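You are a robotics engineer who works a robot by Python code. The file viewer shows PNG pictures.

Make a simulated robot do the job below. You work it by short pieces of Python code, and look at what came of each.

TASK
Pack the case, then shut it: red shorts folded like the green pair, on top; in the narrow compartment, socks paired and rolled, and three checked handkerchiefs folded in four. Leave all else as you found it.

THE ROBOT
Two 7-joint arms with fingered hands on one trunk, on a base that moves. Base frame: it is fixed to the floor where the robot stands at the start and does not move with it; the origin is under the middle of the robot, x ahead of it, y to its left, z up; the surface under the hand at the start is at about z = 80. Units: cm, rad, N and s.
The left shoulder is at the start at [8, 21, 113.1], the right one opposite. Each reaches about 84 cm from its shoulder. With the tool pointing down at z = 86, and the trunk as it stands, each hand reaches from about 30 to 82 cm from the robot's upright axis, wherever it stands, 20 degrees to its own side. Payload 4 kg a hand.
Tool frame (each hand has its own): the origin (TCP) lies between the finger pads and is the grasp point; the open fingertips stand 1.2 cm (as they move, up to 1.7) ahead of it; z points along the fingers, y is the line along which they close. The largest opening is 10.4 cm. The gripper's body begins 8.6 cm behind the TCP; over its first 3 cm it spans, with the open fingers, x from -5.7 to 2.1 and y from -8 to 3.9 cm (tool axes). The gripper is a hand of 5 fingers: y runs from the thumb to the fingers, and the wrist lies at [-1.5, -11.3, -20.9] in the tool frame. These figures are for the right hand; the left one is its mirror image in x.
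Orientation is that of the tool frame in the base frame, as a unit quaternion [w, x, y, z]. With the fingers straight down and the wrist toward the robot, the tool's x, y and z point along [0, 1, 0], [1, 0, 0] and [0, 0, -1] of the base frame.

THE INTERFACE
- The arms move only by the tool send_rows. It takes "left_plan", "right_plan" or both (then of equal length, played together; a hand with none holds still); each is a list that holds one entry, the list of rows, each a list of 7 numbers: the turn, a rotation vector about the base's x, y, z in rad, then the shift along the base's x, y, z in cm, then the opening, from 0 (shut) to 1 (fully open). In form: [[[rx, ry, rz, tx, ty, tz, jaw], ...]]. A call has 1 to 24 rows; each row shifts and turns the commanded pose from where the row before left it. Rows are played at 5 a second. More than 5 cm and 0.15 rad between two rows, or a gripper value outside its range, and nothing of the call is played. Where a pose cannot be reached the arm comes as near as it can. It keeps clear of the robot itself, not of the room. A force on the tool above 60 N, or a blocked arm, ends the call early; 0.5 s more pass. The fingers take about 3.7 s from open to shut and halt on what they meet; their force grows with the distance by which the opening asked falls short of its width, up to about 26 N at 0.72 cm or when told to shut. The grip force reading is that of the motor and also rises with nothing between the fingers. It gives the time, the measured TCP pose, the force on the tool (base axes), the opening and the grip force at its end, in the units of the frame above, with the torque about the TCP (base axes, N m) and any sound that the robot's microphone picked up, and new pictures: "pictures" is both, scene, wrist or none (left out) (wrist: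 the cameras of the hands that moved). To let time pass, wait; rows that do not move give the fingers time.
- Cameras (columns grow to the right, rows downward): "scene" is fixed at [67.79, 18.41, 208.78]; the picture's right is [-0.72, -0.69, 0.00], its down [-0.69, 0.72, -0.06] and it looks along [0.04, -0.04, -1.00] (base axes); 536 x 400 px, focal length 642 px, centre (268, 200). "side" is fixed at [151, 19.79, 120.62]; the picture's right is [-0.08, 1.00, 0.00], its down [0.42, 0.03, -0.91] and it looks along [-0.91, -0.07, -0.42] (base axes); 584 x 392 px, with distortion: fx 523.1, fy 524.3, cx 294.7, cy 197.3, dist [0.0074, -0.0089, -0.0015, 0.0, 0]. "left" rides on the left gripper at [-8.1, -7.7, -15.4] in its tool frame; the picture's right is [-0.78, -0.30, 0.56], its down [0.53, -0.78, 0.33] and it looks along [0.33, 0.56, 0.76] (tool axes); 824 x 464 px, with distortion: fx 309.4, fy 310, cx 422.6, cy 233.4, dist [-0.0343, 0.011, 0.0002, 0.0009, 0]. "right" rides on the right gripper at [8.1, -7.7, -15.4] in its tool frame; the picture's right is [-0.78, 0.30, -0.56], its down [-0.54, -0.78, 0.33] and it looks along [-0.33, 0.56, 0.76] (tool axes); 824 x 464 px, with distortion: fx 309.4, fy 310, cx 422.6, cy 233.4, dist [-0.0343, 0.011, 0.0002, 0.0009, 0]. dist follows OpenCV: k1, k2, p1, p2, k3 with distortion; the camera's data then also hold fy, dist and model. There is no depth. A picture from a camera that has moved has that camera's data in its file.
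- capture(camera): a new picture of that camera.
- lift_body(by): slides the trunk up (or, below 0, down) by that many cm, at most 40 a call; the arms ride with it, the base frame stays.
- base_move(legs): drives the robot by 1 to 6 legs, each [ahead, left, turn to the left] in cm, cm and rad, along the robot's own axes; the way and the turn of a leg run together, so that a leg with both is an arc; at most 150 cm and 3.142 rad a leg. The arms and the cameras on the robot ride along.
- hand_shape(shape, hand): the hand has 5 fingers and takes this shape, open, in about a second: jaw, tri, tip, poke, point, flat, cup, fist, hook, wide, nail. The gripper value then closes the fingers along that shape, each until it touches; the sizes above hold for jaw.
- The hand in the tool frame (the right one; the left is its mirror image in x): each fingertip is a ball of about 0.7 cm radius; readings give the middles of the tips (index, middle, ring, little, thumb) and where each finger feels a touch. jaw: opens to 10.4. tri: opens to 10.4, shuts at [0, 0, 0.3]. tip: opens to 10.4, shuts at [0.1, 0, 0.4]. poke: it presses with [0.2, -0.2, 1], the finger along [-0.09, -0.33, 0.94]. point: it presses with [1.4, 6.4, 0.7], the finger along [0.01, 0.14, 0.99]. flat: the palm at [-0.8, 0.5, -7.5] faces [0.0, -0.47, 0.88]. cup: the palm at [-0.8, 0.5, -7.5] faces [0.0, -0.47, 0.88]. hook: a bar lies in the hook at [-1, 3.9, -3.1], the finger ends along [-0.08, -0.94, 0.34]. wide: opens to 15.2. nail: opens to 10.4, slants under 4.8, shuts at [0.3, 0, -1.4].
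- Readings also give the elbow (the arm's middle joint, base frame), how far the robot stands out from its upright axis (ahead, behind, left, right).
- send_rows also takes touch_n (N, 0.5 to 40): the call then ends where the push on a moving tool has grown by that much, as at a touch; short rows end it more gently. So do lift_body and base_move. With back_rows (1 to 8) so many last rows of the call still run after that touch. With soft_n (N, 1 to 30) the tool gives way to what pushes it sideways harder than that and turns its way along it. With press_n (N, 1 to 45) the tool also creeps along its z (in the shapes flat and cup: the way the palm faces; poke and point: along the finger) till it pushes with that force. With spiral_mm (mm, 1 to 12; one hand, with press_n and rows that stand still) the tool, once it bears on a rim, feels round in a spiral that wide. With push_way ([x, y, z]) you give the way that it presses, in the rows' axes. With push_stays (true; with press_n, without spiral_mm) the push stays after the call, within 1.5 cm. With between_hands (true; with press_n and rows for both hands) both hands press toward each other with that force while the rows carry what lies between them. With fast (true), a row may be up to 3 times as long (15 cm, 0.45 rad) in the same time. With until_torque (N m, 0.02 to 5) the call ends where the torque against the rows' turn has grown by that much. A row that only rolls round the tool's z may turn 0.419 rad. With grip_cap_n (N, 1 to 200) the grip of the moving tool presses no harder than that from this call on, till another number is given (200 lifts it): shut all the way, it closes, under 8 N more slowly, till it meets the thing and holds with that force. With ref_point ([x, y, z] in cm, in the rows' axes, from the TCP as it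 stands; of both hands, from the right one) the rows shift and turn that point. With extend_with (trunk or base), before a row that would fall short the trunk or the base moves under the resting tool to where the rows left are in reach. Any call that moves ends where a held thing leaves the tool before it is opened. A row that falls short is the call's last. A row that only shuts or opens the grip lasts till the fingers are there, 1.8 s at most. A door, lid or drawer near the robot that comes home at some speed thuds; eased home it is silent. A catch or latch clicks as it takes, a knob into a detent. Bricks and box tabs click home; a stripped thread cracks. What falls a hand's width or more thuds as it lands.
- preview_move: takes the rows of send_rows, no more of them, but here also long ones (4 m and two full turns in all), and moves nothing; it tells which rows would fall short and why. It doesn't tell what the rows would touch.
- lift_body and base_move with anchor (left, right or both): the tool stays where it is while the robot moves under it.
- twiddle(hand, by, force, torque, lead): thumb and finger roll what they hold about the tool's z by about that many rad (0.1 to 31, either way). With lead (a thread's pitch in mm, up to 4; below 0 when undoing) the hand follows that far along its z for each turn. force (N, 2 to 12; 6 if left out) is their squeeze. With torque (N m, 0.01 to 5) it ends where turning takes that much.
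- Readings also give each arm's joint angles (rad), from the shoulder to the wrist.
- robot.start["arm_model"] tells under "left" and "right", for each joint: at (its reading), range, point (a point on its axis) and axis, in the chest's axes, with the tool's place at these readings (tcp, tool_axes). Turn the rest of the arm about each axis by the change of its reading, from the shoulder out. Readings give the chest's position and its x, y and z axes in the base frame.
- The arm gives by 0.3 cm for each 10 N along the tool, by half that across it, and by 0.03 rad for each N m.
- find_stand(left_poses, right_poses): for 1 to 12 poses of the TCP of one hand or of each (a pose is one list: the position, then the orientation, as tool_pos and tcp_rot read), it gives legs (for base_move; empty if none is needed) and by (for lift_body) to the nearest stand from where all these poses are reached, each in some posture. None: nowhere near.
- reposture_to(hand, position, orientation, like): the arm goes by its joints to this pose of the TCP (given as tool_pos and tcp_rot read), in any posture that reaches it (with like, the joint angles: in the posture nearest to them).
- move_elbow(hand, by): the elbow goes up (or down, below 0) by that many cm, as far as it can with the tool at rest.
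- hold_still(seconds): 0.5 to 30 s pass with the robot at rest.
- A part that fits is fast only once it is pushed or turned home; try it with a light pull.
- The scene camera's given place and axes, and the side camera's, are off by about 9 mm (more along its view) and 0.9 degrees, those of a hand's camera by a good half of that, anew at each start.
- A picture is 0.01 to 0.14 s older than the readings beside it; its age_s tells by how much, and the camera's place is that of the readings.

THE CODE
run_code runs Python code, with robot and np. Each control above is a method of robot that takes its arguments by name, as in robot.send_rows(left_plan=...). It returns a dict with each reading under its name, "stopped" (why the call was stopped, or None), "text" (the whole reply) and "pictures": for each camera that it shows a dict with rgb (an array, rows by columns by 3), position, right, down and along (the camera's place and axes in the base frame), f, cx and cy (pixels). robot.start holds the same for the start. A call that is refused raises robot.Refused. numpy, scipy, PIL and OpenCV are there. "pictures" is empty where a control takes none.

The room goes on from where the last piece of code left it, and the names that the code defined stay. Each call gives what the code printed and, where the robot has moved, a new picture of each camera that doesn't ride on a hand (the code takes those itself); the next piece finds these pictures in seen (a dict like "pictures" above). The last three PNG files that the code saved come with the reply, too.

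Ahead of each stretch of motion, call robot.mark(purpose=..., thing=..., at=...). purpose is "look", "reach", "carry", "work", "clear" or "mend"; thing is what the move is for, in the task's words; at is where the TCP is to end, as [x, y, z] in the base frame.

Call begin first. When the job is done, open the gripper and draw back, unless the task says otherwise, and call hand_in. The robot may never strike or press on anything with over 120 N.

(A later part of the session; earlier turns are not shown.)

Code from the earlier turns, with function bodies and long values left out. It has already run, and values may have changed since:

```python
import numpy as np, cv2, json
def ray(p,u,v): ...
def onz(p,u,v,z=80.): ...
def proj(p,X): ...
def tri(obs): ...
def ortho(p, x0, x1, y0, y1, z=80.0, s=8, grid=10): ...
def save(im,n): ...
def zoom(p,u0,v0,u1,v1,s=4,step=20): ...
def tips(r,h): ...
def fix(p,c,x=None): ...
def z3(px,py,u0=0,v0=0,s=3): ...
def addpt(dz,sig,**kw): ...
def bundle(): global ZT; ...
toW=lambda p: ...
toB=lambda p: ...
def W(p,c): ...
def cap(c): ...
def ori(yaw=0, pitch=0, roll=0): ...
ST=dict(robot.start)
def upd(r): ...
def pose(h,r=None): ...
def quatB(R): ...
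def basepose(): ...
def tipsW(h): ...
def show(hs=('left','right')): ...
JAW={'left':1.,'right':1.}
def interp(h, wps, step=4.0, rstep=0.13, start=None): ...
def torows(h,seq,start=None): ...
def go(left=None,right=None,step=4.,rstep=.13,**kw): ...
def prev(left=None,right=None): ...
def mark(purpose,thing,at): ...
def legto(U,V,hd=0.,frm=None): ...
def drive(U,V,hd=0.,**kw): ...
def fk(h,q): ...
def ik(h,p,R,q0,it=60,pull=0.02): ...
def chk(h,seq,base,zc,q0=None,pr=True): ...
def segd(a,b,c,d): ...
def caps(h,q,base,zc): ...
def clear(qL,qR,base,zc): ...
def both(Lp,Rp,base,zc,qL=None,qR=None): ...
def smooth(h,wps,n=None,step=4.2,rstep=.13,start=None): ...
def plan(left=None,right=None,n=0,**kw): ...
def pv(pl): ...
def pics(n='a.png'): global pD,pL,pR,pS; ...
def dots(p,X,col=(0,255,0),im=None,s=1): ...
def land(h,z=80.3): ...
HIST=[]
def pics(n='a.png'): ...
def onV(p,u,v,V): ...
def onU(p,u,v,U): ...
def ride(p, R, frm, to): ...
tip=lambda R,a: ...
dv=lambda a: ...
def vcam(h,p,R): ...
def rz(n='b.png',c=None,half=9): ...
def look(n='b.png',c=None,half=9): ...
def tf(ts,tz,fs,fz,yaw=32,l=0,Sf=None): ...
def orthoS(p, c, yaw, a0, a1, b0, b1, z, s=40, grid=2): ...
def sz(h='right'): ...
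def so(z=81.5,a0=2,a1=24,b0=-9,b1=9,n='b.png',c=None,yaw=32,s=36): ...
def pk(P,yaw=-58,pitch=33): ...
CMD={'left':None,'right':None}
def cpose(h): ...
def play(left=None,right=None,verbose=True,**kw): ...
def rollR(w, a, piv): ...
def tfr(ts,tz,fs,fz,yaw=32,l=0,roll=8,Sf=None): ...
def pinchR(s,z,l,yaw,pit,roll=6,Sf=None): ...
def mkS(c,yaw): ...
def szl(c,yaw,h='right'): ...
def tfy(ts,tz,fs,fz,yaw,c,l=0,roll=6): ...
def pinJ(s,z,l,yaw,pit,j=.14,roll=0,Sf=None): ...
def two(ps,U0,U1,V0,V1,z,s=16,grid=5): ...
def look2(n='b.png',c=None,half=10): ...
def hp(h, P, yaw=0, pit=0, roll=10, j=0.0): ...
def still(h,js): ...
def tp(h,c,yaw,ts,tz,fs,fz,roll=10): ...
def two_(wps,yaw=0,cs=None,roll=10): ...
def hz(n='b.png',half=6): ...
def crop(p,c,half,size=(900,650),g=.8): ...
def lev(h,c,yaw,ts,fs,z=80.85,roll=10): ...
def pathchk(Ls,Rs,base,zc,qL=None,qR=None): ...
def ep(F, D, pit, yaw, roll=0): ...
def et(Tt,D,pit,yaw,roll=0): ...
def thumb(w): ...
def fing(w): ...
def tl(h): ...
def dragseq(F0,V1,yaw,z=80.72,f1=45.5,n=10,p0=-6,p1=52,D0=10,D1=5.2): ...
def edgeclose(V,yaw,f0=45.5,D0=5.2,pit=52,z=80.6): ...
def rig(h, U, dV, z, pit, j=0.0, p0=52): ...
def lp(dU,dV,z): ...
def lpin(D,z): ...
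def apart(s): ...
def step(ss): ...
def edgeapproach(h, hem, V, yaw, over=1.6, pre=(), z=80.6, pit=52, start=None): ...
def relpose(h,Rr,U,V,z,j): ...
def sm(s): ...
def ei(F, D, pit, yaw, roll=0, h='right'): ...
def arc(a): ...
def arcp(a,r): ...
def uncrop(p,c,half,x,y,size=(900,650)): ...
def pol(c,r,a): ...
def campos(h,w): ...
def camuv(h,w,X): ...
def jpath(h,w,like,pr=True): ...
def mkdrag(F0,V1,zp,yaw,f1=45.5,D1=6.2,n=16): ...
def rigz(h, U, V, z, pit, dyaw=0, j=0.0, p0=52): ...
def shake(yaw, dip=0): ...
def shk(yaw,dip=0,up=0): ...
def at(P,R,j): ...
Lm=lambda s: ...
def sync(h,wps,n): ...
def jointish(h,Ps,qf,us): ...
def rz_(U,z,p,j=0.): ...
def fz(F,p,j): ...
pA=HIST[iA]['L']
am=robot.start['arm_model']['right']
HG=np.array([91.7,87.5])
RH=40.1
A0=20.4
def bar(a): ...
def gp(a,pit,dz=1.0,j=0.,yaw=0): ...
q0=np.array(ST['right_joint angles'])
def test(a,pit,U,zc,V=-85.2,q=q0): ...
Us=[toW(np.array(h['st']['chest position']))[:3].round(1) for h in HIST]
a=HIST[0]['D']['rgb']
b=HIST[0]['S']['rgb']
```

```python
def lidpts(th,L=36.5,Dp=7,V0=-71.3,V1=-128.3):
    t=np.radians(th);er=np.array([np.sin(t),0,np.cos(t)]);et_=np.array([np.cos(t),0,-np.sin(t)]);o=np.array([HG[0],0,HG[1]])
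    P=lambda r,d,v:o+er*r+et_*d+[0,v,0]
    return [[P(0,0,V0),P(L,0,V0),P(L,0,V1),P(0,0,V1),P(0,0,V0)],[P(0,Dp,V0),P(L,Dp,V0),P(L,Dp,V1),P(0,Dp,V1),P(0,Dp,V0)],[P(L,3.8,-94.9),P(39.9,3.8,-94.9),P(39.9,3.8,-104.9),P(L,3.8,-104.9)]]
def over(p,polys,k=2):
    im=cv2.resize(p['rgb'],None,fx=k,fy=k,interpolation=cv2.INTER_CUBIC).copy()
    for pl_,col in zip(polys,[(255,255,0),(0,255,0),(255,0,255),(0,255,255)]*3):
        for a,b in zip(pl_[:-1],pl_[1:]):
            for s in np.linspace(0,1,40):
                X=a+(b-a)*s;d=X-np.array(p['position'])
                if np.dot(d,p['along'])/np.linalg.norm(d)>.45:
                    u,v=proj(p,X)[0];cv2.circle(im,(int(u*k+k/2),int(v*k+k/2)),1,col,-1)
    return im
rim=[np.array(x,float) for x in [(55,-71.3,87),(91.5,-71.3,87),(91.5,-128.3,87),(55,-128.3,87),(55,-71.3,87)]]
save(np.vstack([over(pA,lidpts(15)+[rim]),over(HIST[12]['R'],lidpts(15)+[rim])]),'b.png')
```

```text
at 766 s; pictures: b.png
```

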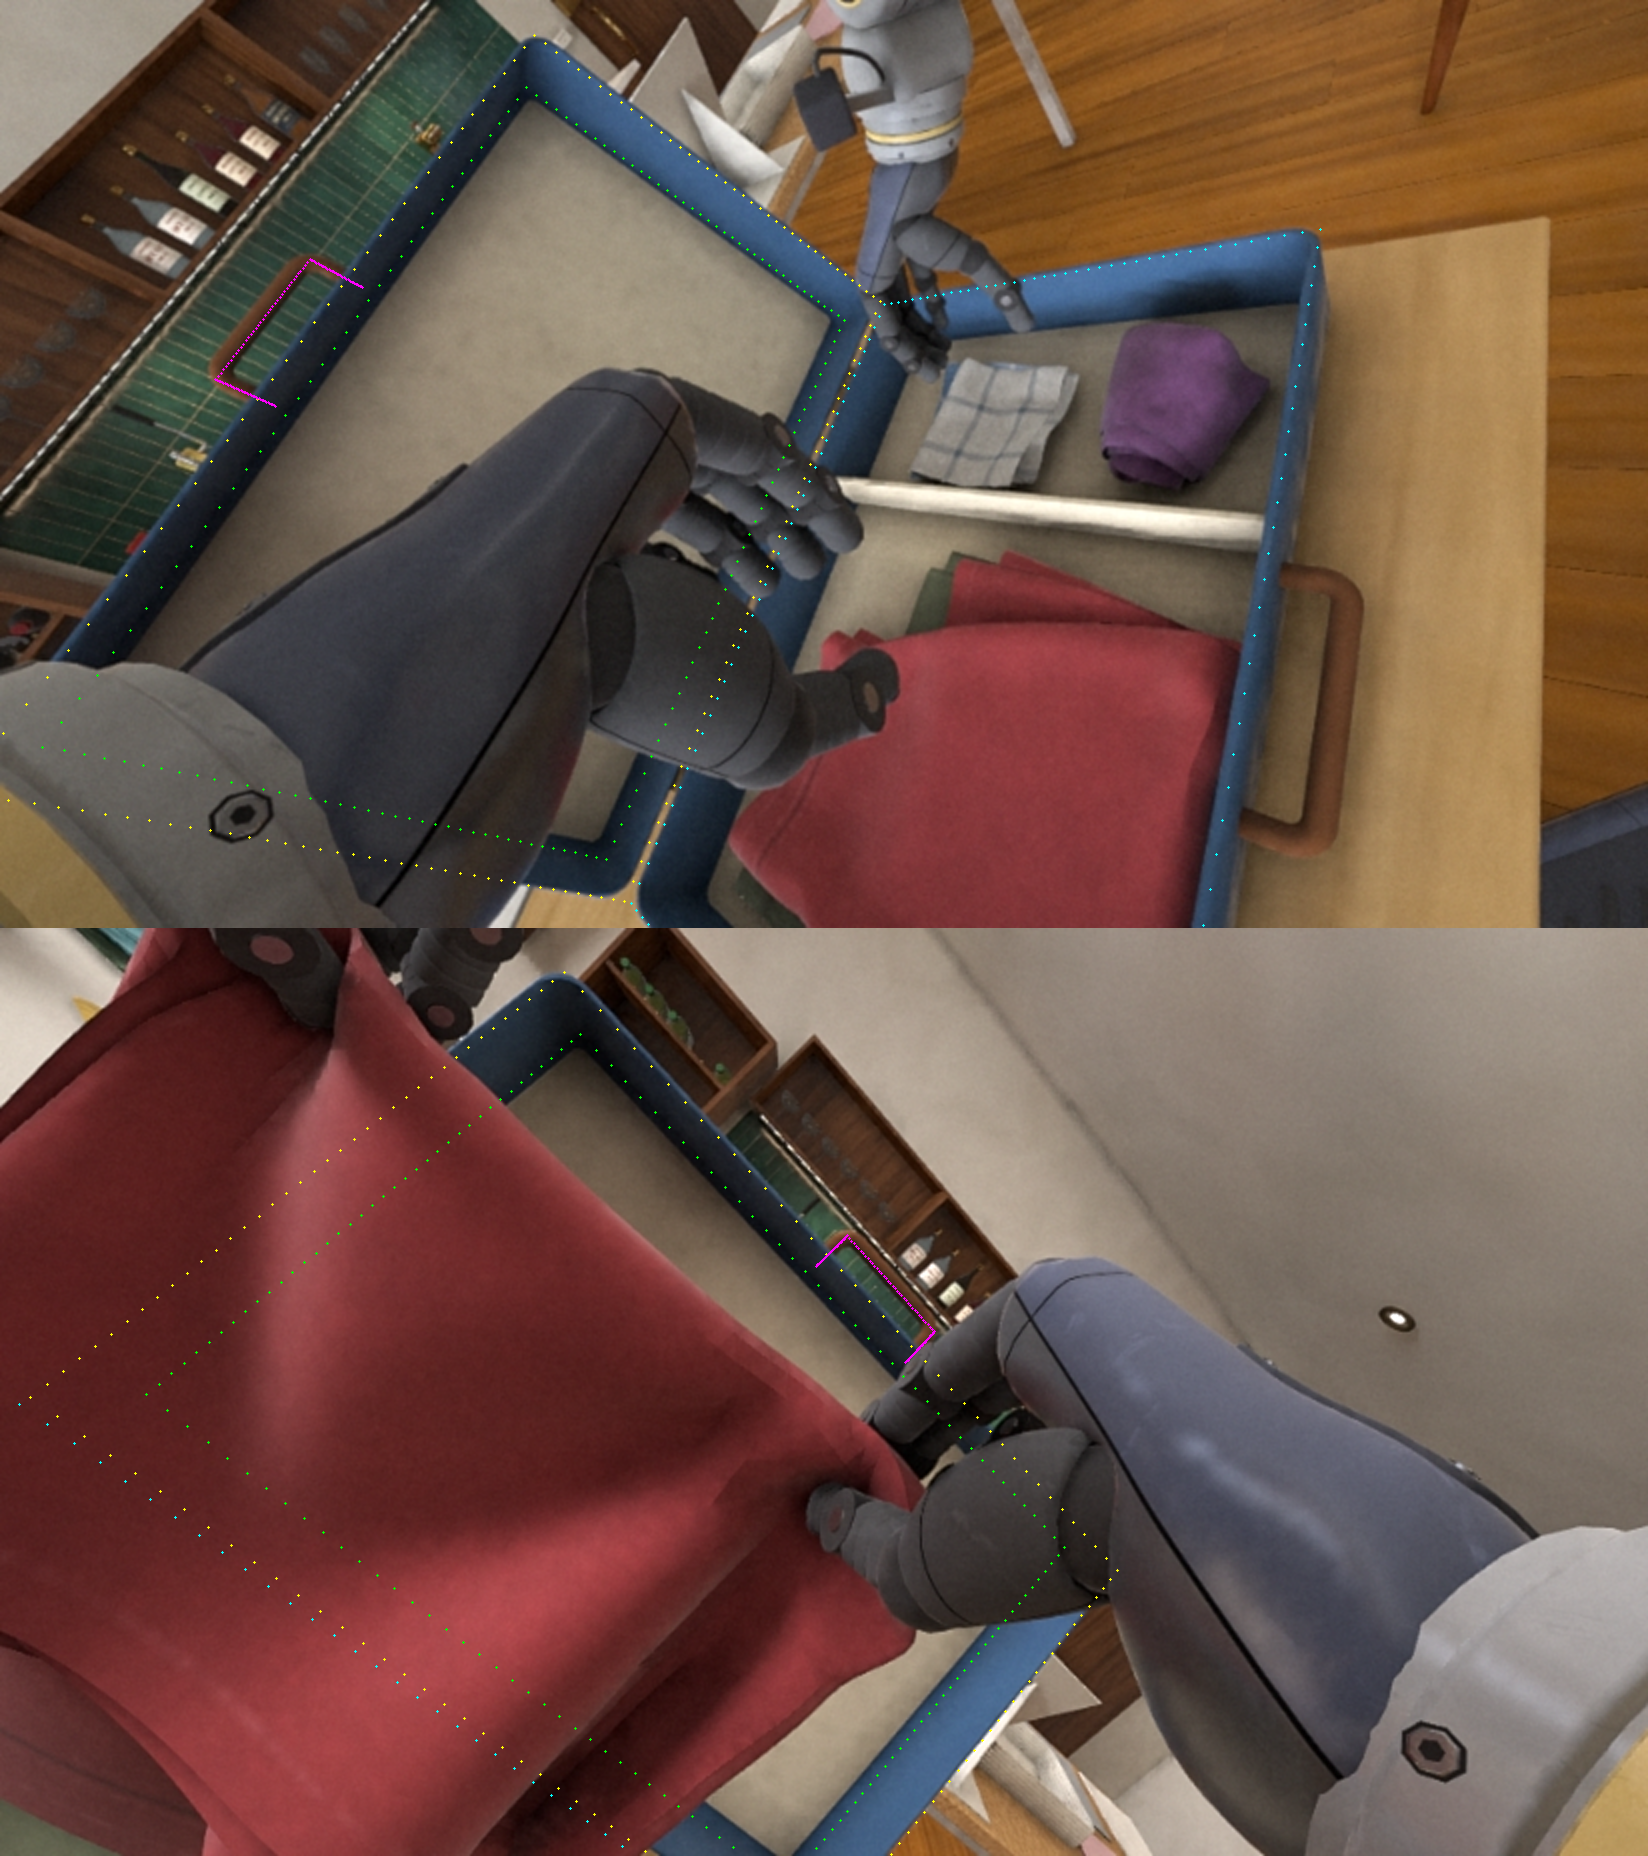

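```python
RH=40.5
b0=basepose();zc=ST['chest position'][2]
for P,yw,pt in [((62,-57,104),-35,30),((60,-55,104),-30,40),((64,-56,106),-25,35),((66,-58,104),-20,30),((66,-58,104),-30,20)]:
    w=(np.array(P,float),ori(yw,pt),JAW['left'])
    q,e,er,el,mg=ik('left',w[0]-[b0[0],b0[1],zc],w[1].as_matrix(),ST['left_joint angles'])
    mv=min(min(a[1],b[1])-r for a,b,r in caps('left',q,b0,zc) if max(a[0],b[0])>45)
    wt=(w[0]+[9.5,0,0],w[1]);we=(w[0]+[-23,0,0],w[1])
    print(P,yw,pt,'e%.1f mg%.2f minV %.1f'%(e,mg,mv),q.round(2),'top',camuv('left',wt,bar(A0))[0],'end',camuv('left',we,bar(-84.6))[0],camuv('left',we,[55,-72,87])[0],camuv('left',we,[55,-128,87])[0],camuv('left',we,[90,-72,87])[0])
```

```text
(62, -57, 104) -35 30 e0.0 mg0.02 minV -60.5 [ 1.85  1.54 -1.75  2.05  2.4  -0.46 -1.05] top [412. -41.] end [630.  96.] [521. 249.] [702.  16.] [417. 227.]
(60, -55, 104) -30 40 e0.0 mg0.03 minV -58.4 [ 1.84  1.88 -2.18  2.08  0.82  0.56  0.59] top [469.  -6.] end [682. 115.] [554. 262.] [775.  38.] [457. 240.]
(64, -56, 106) -25 35 e0.0 mg0.02 minV -59.5 [ 1.85  1.63 -1.81  2.11  2.57 -0.18 -1.11] top [491. -63.] end [743.  93.] [582. 263.] [861. -11.] [470. 222.]
(66, -58, 104) -20 30 e0.0 mg0.12 minV -63.0 [ 1.75  1.15 -1.57  2.15  1.2  -0.63  0.02] top [ 492. -151.] end [782.  54.] [579. 249.] [946. -86.] [466. 195.]
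(66, -58, 104) -30 20 e0.0 mg0.40 minV -61.6 [ 1.47  0.89 -1.12  2.01  1.32 -1.23 -0.28] top [ 403. -165.] end [670.  42.] [532. 227.] [759. -70.] [411. 188.]
at 766 s; pictures: none, as the robot has not moved
```

```python
for P,yw,pt in [((72,-60,102),-50,30),((72,-60,104),-45,40),((72,-60,104),-55,40),((70,-60,104),-40,35),((74,-60,104),-60,35),((70,-60,104),-50,45)]:
    w=(np.array(P,float),ori(yw,pt),JAW['left'])
    q,e,er,el,mg=ik('left',w[0]-[b0[0],b0[1],zc],w[1].as_matrix(),ST['left_joint angles'])
    mv=min(min(a[1],b[1])-r for a,b,r in caps('left',q,b0,zc) if max(a[0],b[0])>45)
    wt=(w[0]+[9.5,0,0],w[1]);we=(w[0]+[-23,0,0],w[1])
    print(P,yw,pt,'e%.1f mg%.2f minV %.1f'%(e,mg,mv),q.round(2),'top',camuv('left',wt,bar(A0))[0],'end',camuv('left',we,bar(-84.6))[0],camuv('left',we,[55,-72,87])[0],camuv('left',we,[55,-128,87])[0],camuv('left',we,[90,-72,87])[0])
```

```text
(72, -60, 102) -50 30 e0.0 mg0.64 minV -63.3 [ 1.23  0.85 -1.01  1.59  1.66 -1.22 -0.87] top [360. -22.] end [608. 106.] [532. 280.] [635.  47.] [382. 274.]
(72, -60, 104) -45 40 e0.0 mg0.61 minV -63.2 [ 1.25  0.69 -0.9   1.67  1.64 -1.17 -0.9 ] top [423.  22.] end [668. 142.] [569. 319.] [707.  81.] [420. 296.]
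(72, -60, 104) -55 40 e0.0 mg0.69 minV -63.2 [ 1.16  0.77 -0.84  1.5   1.79 -1.32 -1.04] top [389.  57.] end [613. 162.] [548. 325.] [635. 116.] [393. 323.]
(70, -60, 104) -40 35 e0.0 mg0.49 minV -63.3 [ 1.38  0.72 -1.03  1.82  1.53 -1.12 -0.71] top [419. -15.] end [668. 120.] [555. 298.] [721.  46.] [420. 268.]
(74, -60, 104) -60 35 e0.0 mg0.65 minV -63.2 [ 1.07  0.92 -0.86  1.35  1.83 -1.36 -1.07] top [360.  44.] end [591. 150.] [546. 313.] [600. 105.] [378. 323.]
(70, -60, 104) -50 45 e0.0 mg0.63 minV -63.2 [ 1.24  0.6  -0.8   1.64  1.74 -1.3  -1.03] top [416.  69.] end [637. 175.] [552. 337.] [673. 125.] [410. 324.]
at 766 s; pictures: none, as the robot has not moved
```

```python
PG=gp(A0,20,.7,.36)
pre=(PG[0]-PG[1].apply([0,0,6.5]),PG[1],.36)
DU=9.5
Rw=[((77,-106,116),ori(8,12),.33),(pre[0]-[DU,0,0],pre[1],.36)]
Lw=[((67,-75,104),ori(-52,25),JAW['left']),((72,-60,106),ori(-55,40),JAW['left'])]
CMD['left']=None;CMD['right']=None
pl=plan(left=Lw,right=Rw)
o,qL,qR=pathchk(pl['left'],pl['right'],b0,zc);print(o,qL.round(2),qR.round(2))
r=pv(pl)
if 'every row' in r['text'] and o[:,6].min()>3:
    mark('reach','lid of the case',pre[0])
    play(**pl)
    pics('a.png')
```

```text
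[[  0.     0.53 109.5    0.     0.2   96.05  16.24]
 [  0.     0.51 107.69   0.     0.46 104.61  18.45]
 [  0.     0.51 105.99   0.     0.68 114.85  20.74]
 [  0.     0.53 104.15   0.     0.65 118.44  23.08]
 [  0.     0.56 102.14   0.     0.59 120.32  25.45]
 [  0.     0.61 100.27   0.     0.54 121.74  27.79]
 [  0.     0.67  98.96   0.     0.5  122.79  30.18]
 [  0.     0.75  98.25   0.     0.48 123.51  31.  ]
 [  0.     0.71  98.01   0.     0.46 123.95  31.  ]
 [  0.     0.67  98.09   0.     0.44 124.38  31.  ]
 [  0.     0.62  98.42   0.     0.39 125.72  31.  ]] [ 1.07  0.76 -0.69  1.52  1.72 -1.38 -0.98] [ 0.08  1.78 -0.59  0.67  0.47 -1.36  0.31]
11 rows: every row is in reach
left fingertips at the last pose, as now bent (base frame): [[87.3, -38.3, 107.1], [88.4, -37.1, 107.1], [89.4, -35.6, 107.4], [89.7, -34.0, 108.5], [85.0, -35.6, 104.2]]
right fingertips at the last pose, as now bent (base frame): [[120.3, -65.7, 131.4], [121.1, -67.2, 131.5], [121.4, -68.9, 131.7], [121.6, -70.4, 132.9], [117.0, -67.3, 130.2]]
left p [ 71.98 -59.85 105.87] y [ 0.44 -0.63  0.64] z [ 0.37 -0.53 -0.77] open 2.98 grip 0.1 F [-0.3  1.4  1.9] elb [ 32. -39. 104.] q [ 1.32  1.   -1.19  1.54  2.09 -1.08 -1.09]
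right p [ 94.32 -98.06 130.95] y [ 0.94 -0.    0.34] z [ 0.34  0.   -0.94] open 3.84 grip 0.1 F [ 0.6 -0.3 -1.7] elb [  58. -101.  123.] q [-0.15  1.69  0.07  0.72 -0.17 -1.42  0.06]
base [ 19.97  -85.195   0.006] chest z 121.46 t 769.0 stopped None
at 769 s; pictures: scene, side, a.png
```

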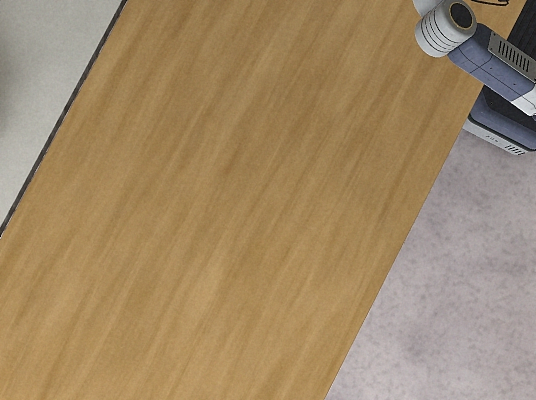

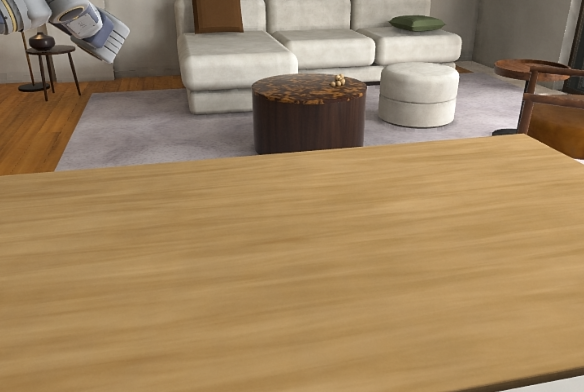

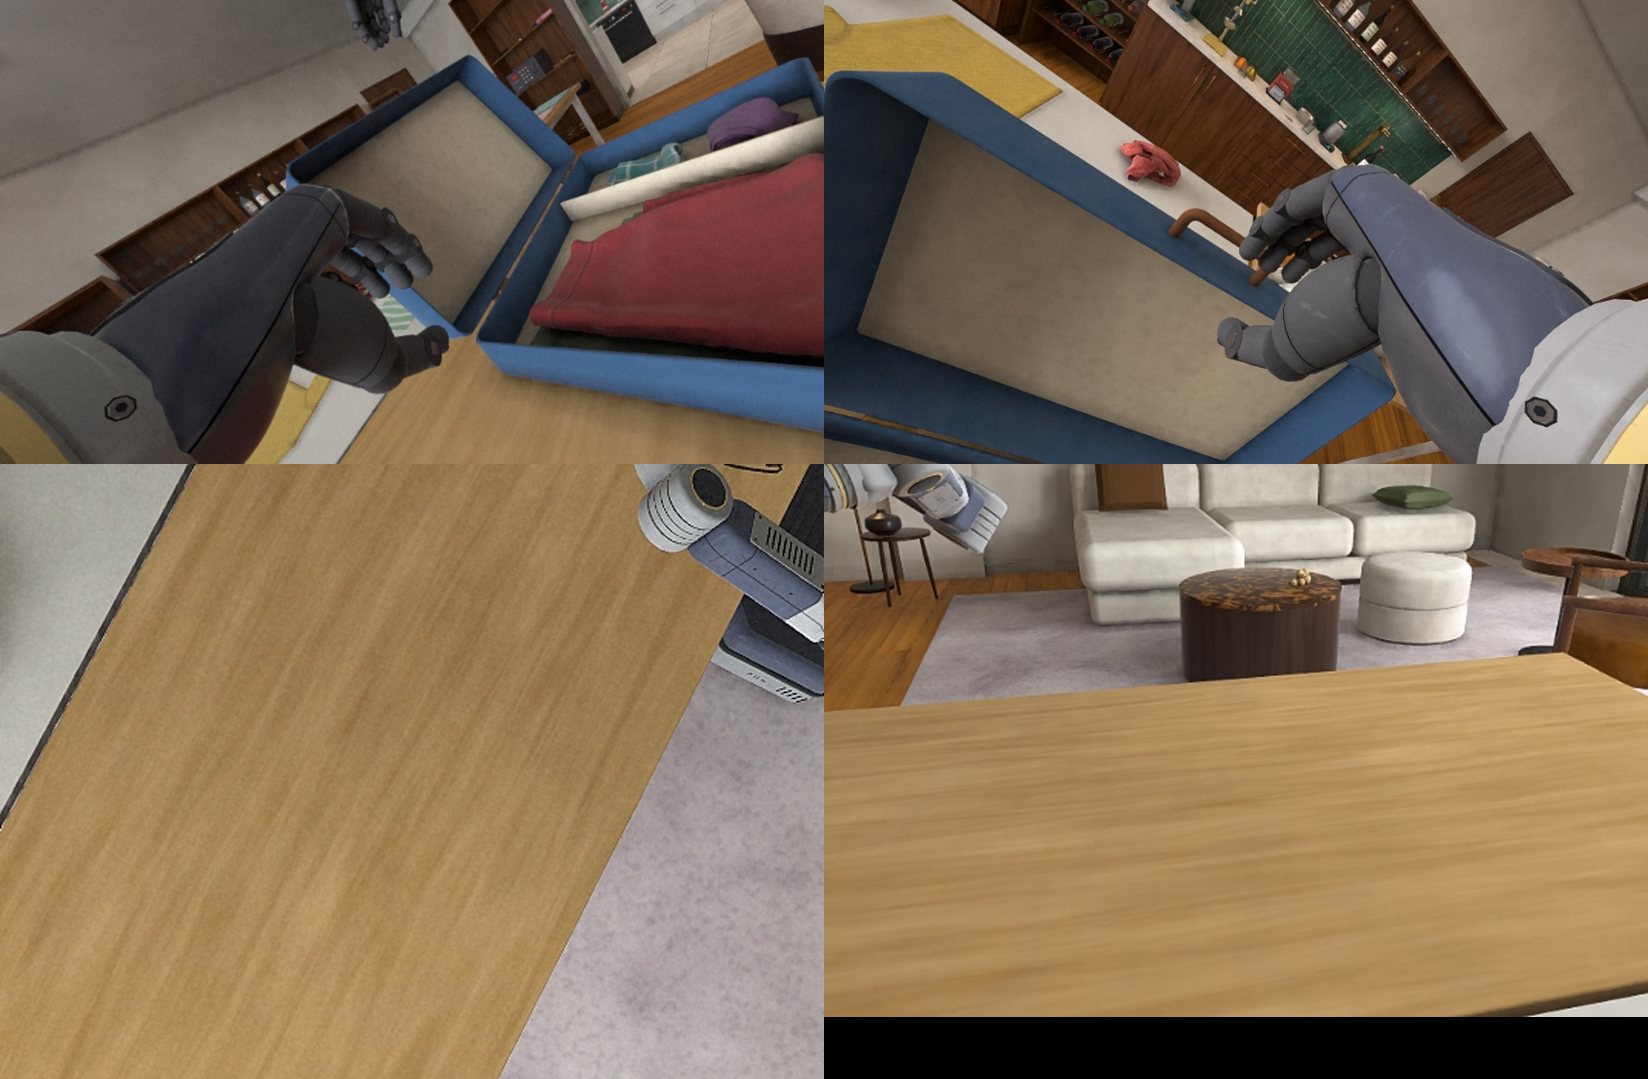

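```python
pR1=pR;pL1=pL
Hm=np.array([105.8,-99.9,125.45])
im1=crop(pR1,Hm,10,(800,650)).copy()
for v in np.linspace(-4.5,4.5,7):
    X=Hm+[0,v,0];u,vv=proj(pR1,X)[0];u0,v0=proj(pR1,Hm)[0];k=400/(10*pR1['f']/np.linalg.norm(pR1['position']-Hm))
    cv2.circle(im1,(int(400+(u-u0)*k),int(325+(vv-v0)*k)),3,(255,255,0),-1)
drive(29.5,-85.2,0.)
pics('a.png');pR2=pR
def hv(p,Hm=Hm,half=10):
    im=crop(p,Hm,half,(800,650)).copy()
    for v in np.linspace(-4.5,4.5,7):
        X=Hm+[0,v,0];u,vv=proj(p,X)[0];u0,v0=proj(p,Hm)[0];k=400/(half*p['f']/np.linalg.norm(p['position']-Hm))
        cv2.circle(im,(int(400+(u-u0)*k),int(325+(vv-v0)*k)),3,(255,255,0),-1)
    return im
save(np.vstack([np.hstack([im1,hv(pR2)]),np.hstack([hv(pL1),hv(pL)])]),'b.png')
```

```text
left p [ 81.65 -60.26 105.89] y [ 0.43 -0.63  0.64] z [ 0.37 -0.53 -0.76] open 2.98 grip 0.1 F [ 0.2 -0.1  1.7] elb [ 42. -39. 104.] q [ 1.33  1.   -1.19  1.54  2.09 -1.08 -1.09]
right p [103.72 -98.7  130.95] y [ 0.94 -0.01  0.34] z [ 0.34  0.   -0.94] open 3.84 grip 0.0 F [0.9 0.2 0.8] elb [  67. -101.  123.] q [-0.15  1.69  0.07  0.72 -0.17 -1.42  0.06]
base [ 29.419 -84.955   0.001] chest z 121.46 t 770.8 stopped None
at 771 s; pictures: scene, side, a.png, b.png
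```

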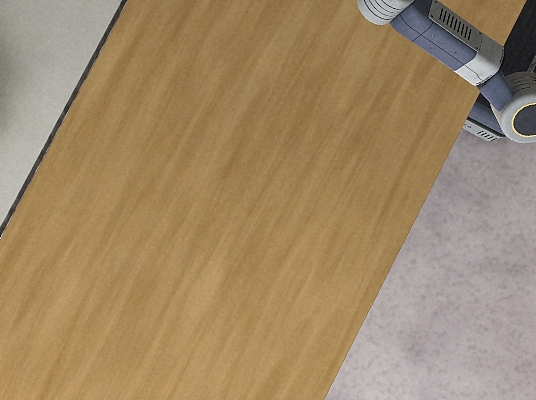

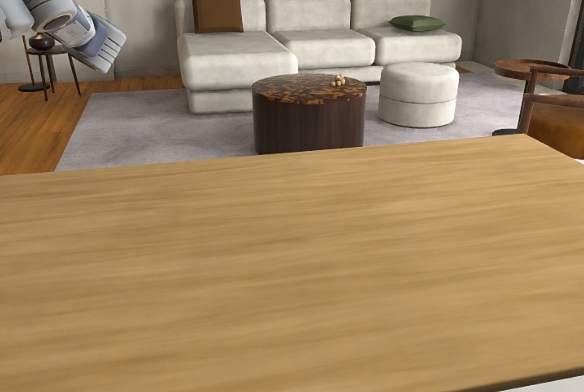

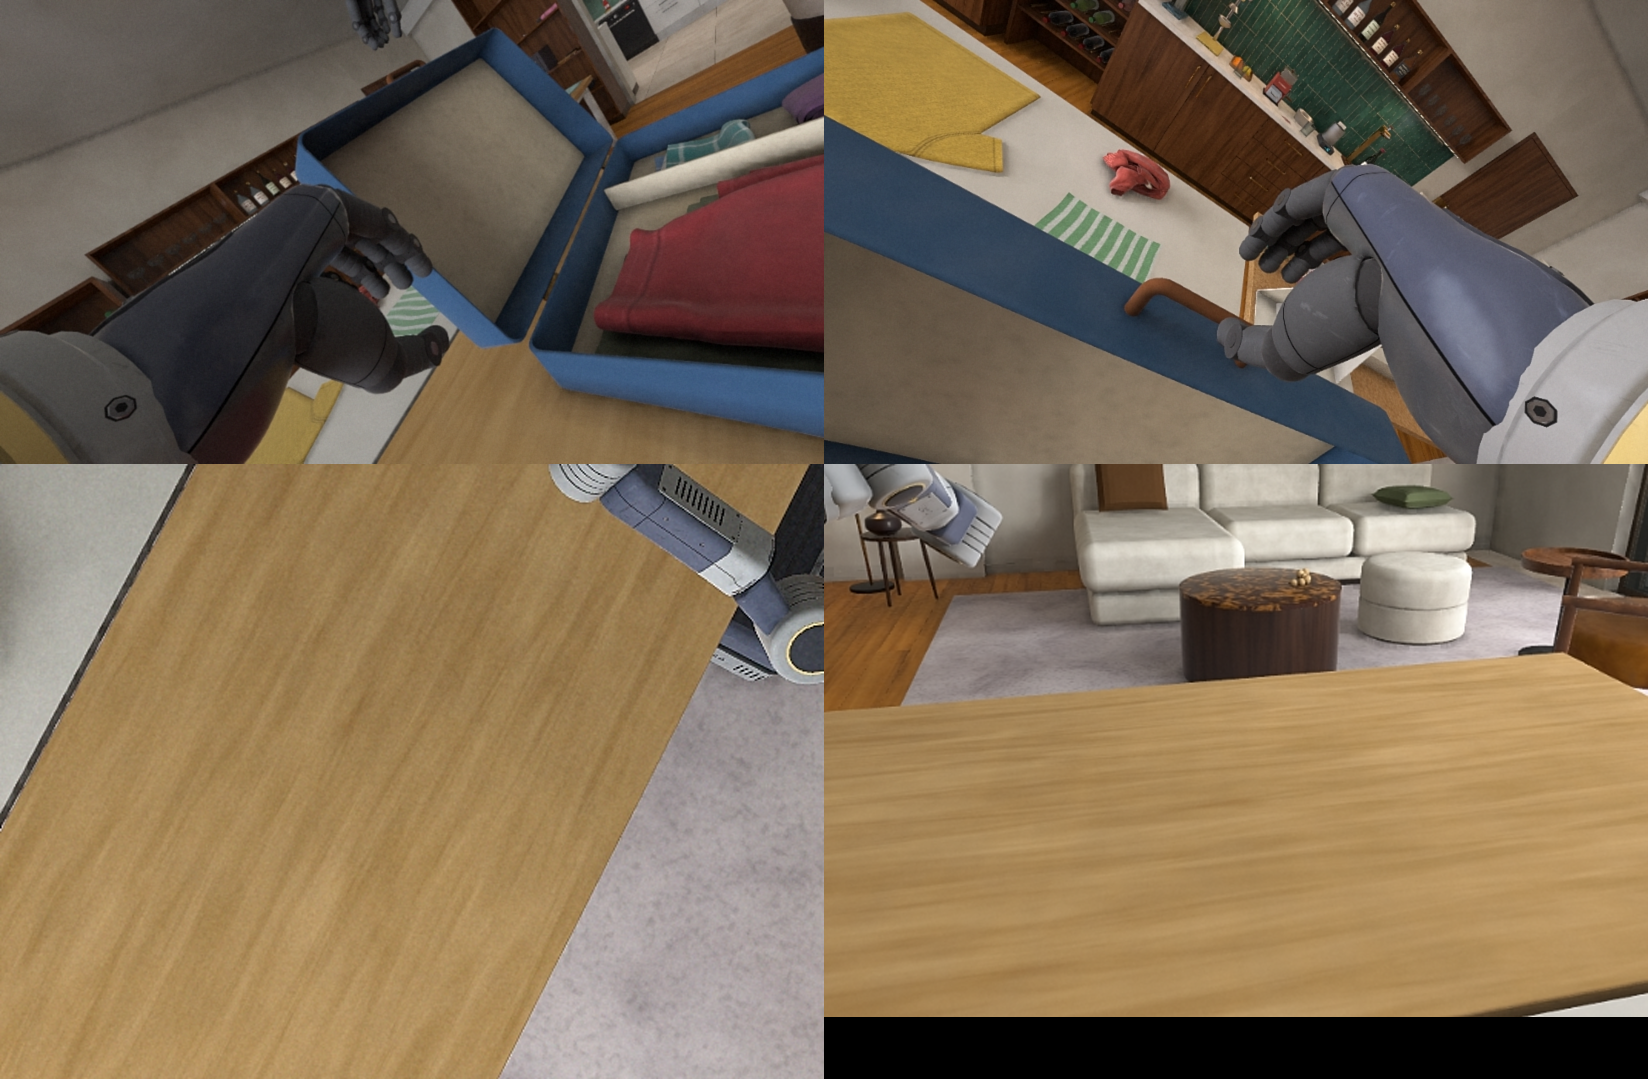

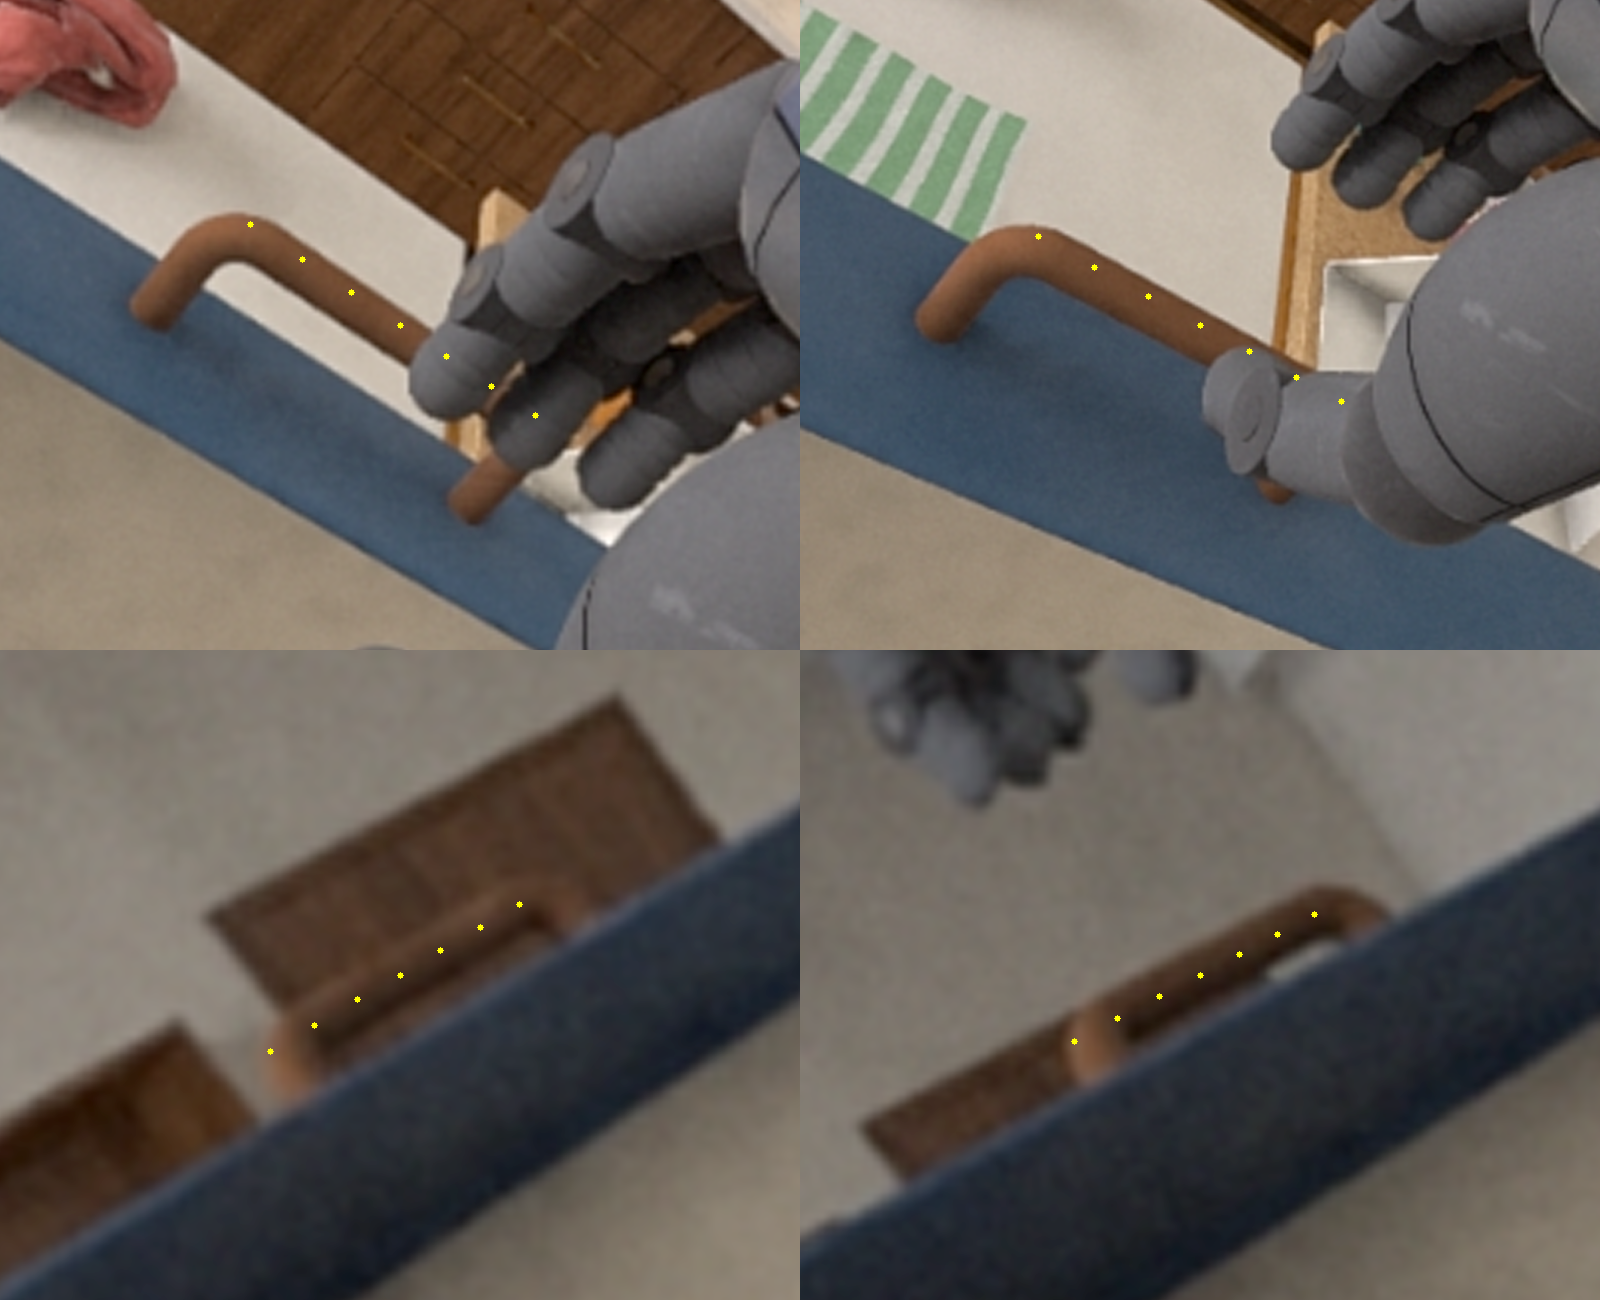

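```python
A0=20.1;RH=40.4
PG=gp(A0,20,.7,.30);print(PG[0])
CMD['right']=None
mark('reach','lid of the case',PG[0])
seq=smooth('right',[(PG[0]-PG[1].apply([0,0,2.8]),PG[1],.33),(PG[0],PG[1],.30)],n=6)
r=play(right=seq,touch_n=8)
print(tipsW('right'))
if not r['stopped']:
    r=play(right=[(PG[0],PG[1],0.)]*2,grip_cap_n=12)
    print({k:v for k,v in ST.items() if 'right' in k and ('touch' in k or 'finger' in k)})
pics('a.png')
save(np.hstack([hv(pR),hv(pL)]),'b.png')
```

```text
[105.82326576 -98.1        124.78162295]
right p [105.84 -98.15 124.77] y [0.94 0.   0.34] z [ 0.34  0.   -0.94] open 3.31 grip 0.2 F [1.3 1.2 0.4] elb [  67. -101.  118.] q [-0.15  1.55  0.07  0.76 -0.16 -1.32  0.07]
base [ 29.41  -84.952   0.001] chest z 121.46 t 774.5 stopped None
[[ 108.00766538  -97.57001565  125.13789657]
 [ 108.13861625  -99.20966862  125.10643201]
 [ 108.07501261 -100.89058349  125.52557371]
 [ 107.81637603 -102.40345856  126.77845684]
 [ 103.63860471  -98.17750235  123.8137105 ]]
right p [105.74 -98.13 124.81] y [0.94 0.   0.34] z [ 0.34  0.   -0.94] open 1.92 grip 0.1 F [ 0.8  1.5 -0.7] elb [  67. -101.  118.] q [-0.15  1.55  0.07  0.77 -0.16 -1.32  0.07]
base [ 29.41  -84.952   0.001] chest z 121.46 t 775.3 stopped None
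{'right_fingertips': [[0.61, 1.56, 0.44], [-1.16, 1.27, 0.39], [-2.8, 1.36, 0.03], [-4.19, 1.37, -1.28], [0.02, -1.73, 0.26]], 'right_touch': [None, None, None, None, [-0.14, 0.05, 0.92]]}
at 776 s; pictures: scene, side, a.png, b.png
```

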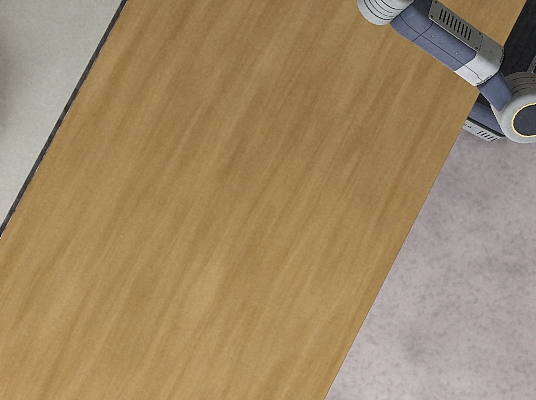

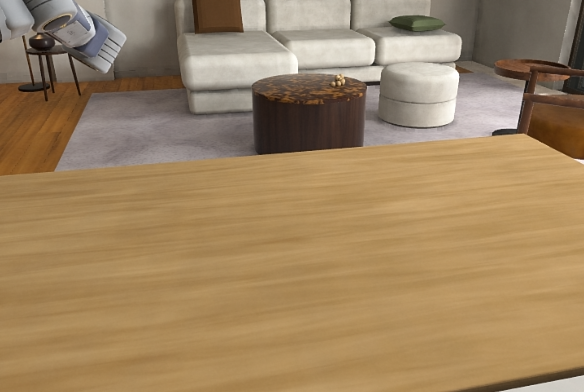

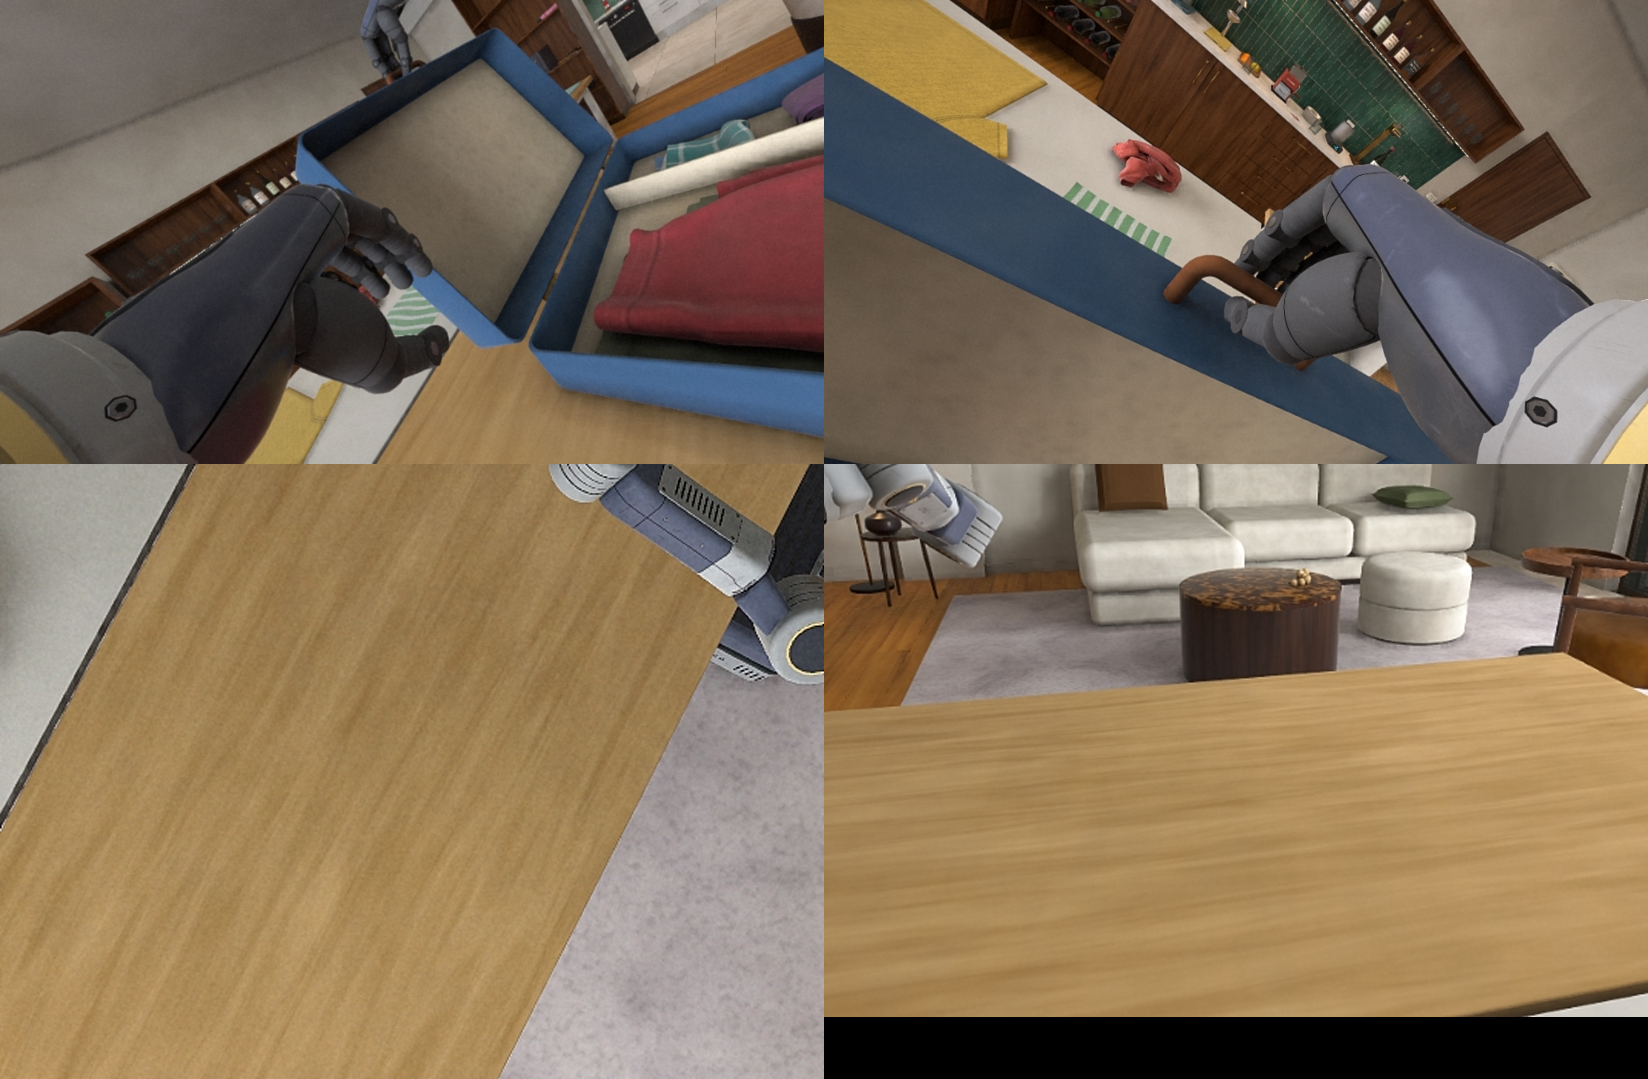

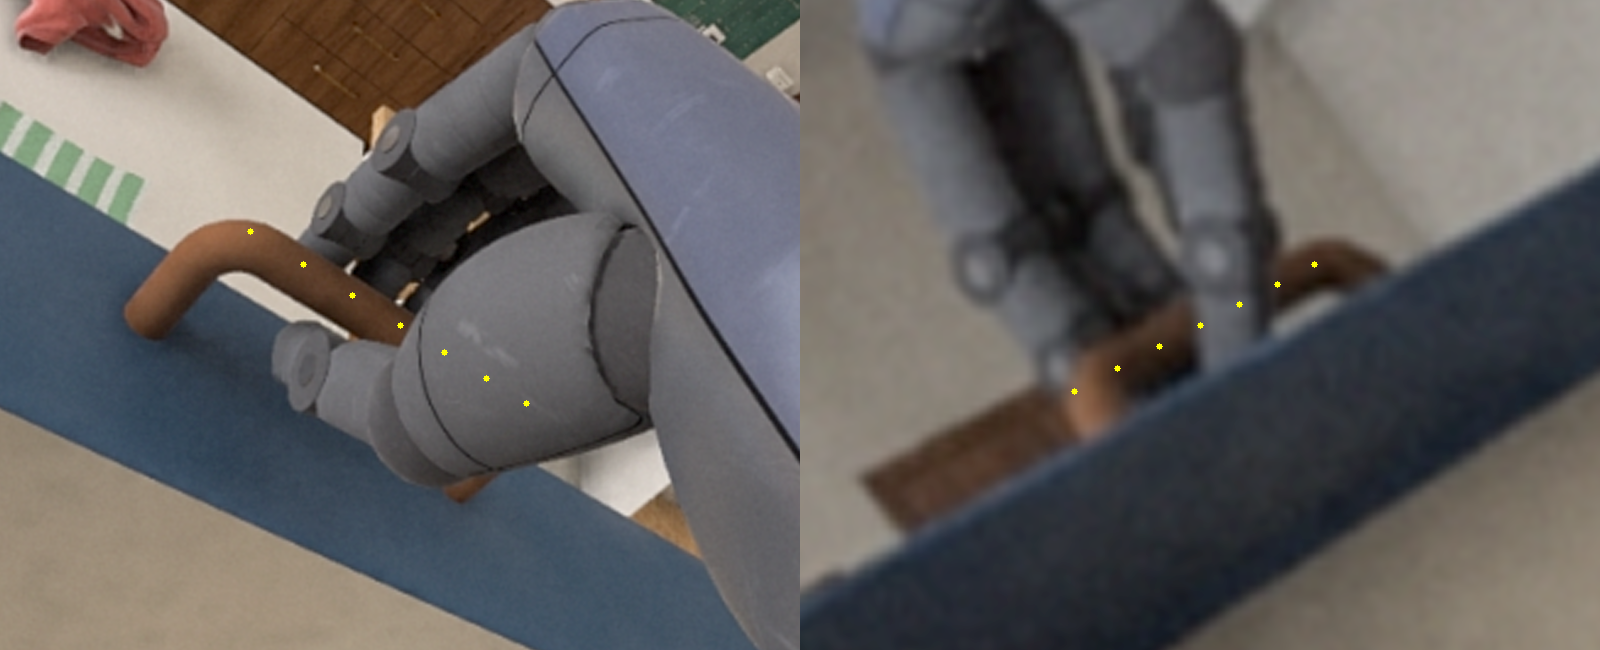

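```python
print(r['text'])
rr=robot.capture(camera='right')
print({k:v for k,v in rr.items() if k not in('pictures','text')})
```

```text
t: 775.3
left_tool_pos: [95.55, -34.2, 105.86]
left_tcp_rot: [0.309, 0.847, 0.407, 0.149]
left_wrist_force: [-0.2, 1.4, 1.2]
left_moment: [-0.2, 0.19, 0.07]
left_opening: 2.98
left_grip_force: 0.1
left_shape: jaw
left_fingertips: [[-0.6, 2.19, 0.44], [1.09, 2.35, 0.33], [2.69, 2.29, 0.13], [4.34, 2.55, -1.19], [0.17, -2.35, 0.32]]
left_joint angles: [1.326, 1.002, -1.187, 1.541, 2.086, -1.084, -1.089]
left_elbow: [51.3, -25.8, 104.2]
right_tool_pos: [129.51, -63.54, 124.81]
right_tcp_rot: [0.102, 0.587, 0.791, 0.139]
right_wrist_force: [0.3, 1.7, -0.7]
right_moment: [-0.09, -0.07, -0.12]
right_opening: 1.92
right_grip_force: 0.1
right_shape: jaw
right_fingertips: [[0.61, 1.56, 0.44], [-1.16, 1.27, 0.39], [-2.8, 1.36, 0.03], [-4.19, 1.37, -1.28], [0.02, -1.73, 0.26]]
right_joint angles: [-0.15, 1.552, 0.066, 0.77, -0.162, -1.325, 0.066]
right_elbow: [93.3, -77.9, 118.4]
right joints allow a turn about the tool's z of: [0.873, -0.873]
trunk travel left (down, up): [-58.5, 25.5]
robot x, y, heading: [52.62, -72.89, 0.293]
stands out: [80.0, 27.0, 52.0, 28.0]
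chest position: [52.92, -72.73, 121.46]
chest axes: [[0.9581, 0.2864, -0.0031], [-0.2864, 0.9581, -0.0011], [0.0026, 0.0019, 1.0]]
{'stopped': None, 'taken': ''}
at 776 s; pictures: none, as the robot has not moved
```

```python
r=upd(robot.hold_still(seconds=0.5));show(['right'])
print({k:v for k,v in r.items() if 'right' in k and ('touch' in k or 'finger' in k or 'moment' in k)})
pics('a.png')
save(np.hstack([hv(pR,half=7),hv(pL,half=7)]),'b.png')
```

```text
right p [105.81 -98.13 124.74] y [0.94 0.   0.34] z [ 0.34  0.   -0.94] open 0.29 grip 12.0 F [3.6 1.6 0.3] elb [  67. -101.  118.] q [-0.15  1.55  0.07  0.77 -0.16 -1.32  0.06]
base [ 29.41  -84.952   0.001] chest z 121.45 t 776.3 stopped None
{'right_moment': [-0.23, 0.07, -0.14], 'right_fingertips': [[0.61, 0.73, 0.45], [-1.11, 0.81, 0.23], [-2.78, 0.99, -0.07], [-4.38, 0.66, -1.32], [-0.08, -0.98, 0.35]], 'right_touch': [[0.68, 0.44, -0.17], [-1.13, 0.39, -0.2], [-2.71, 0.51, -0.17], [-4.34, 0.43, -0.95], [0.01, -0.67, -0.32]]}
at 776 s; pictures: scene, side, a.png, b.png
```

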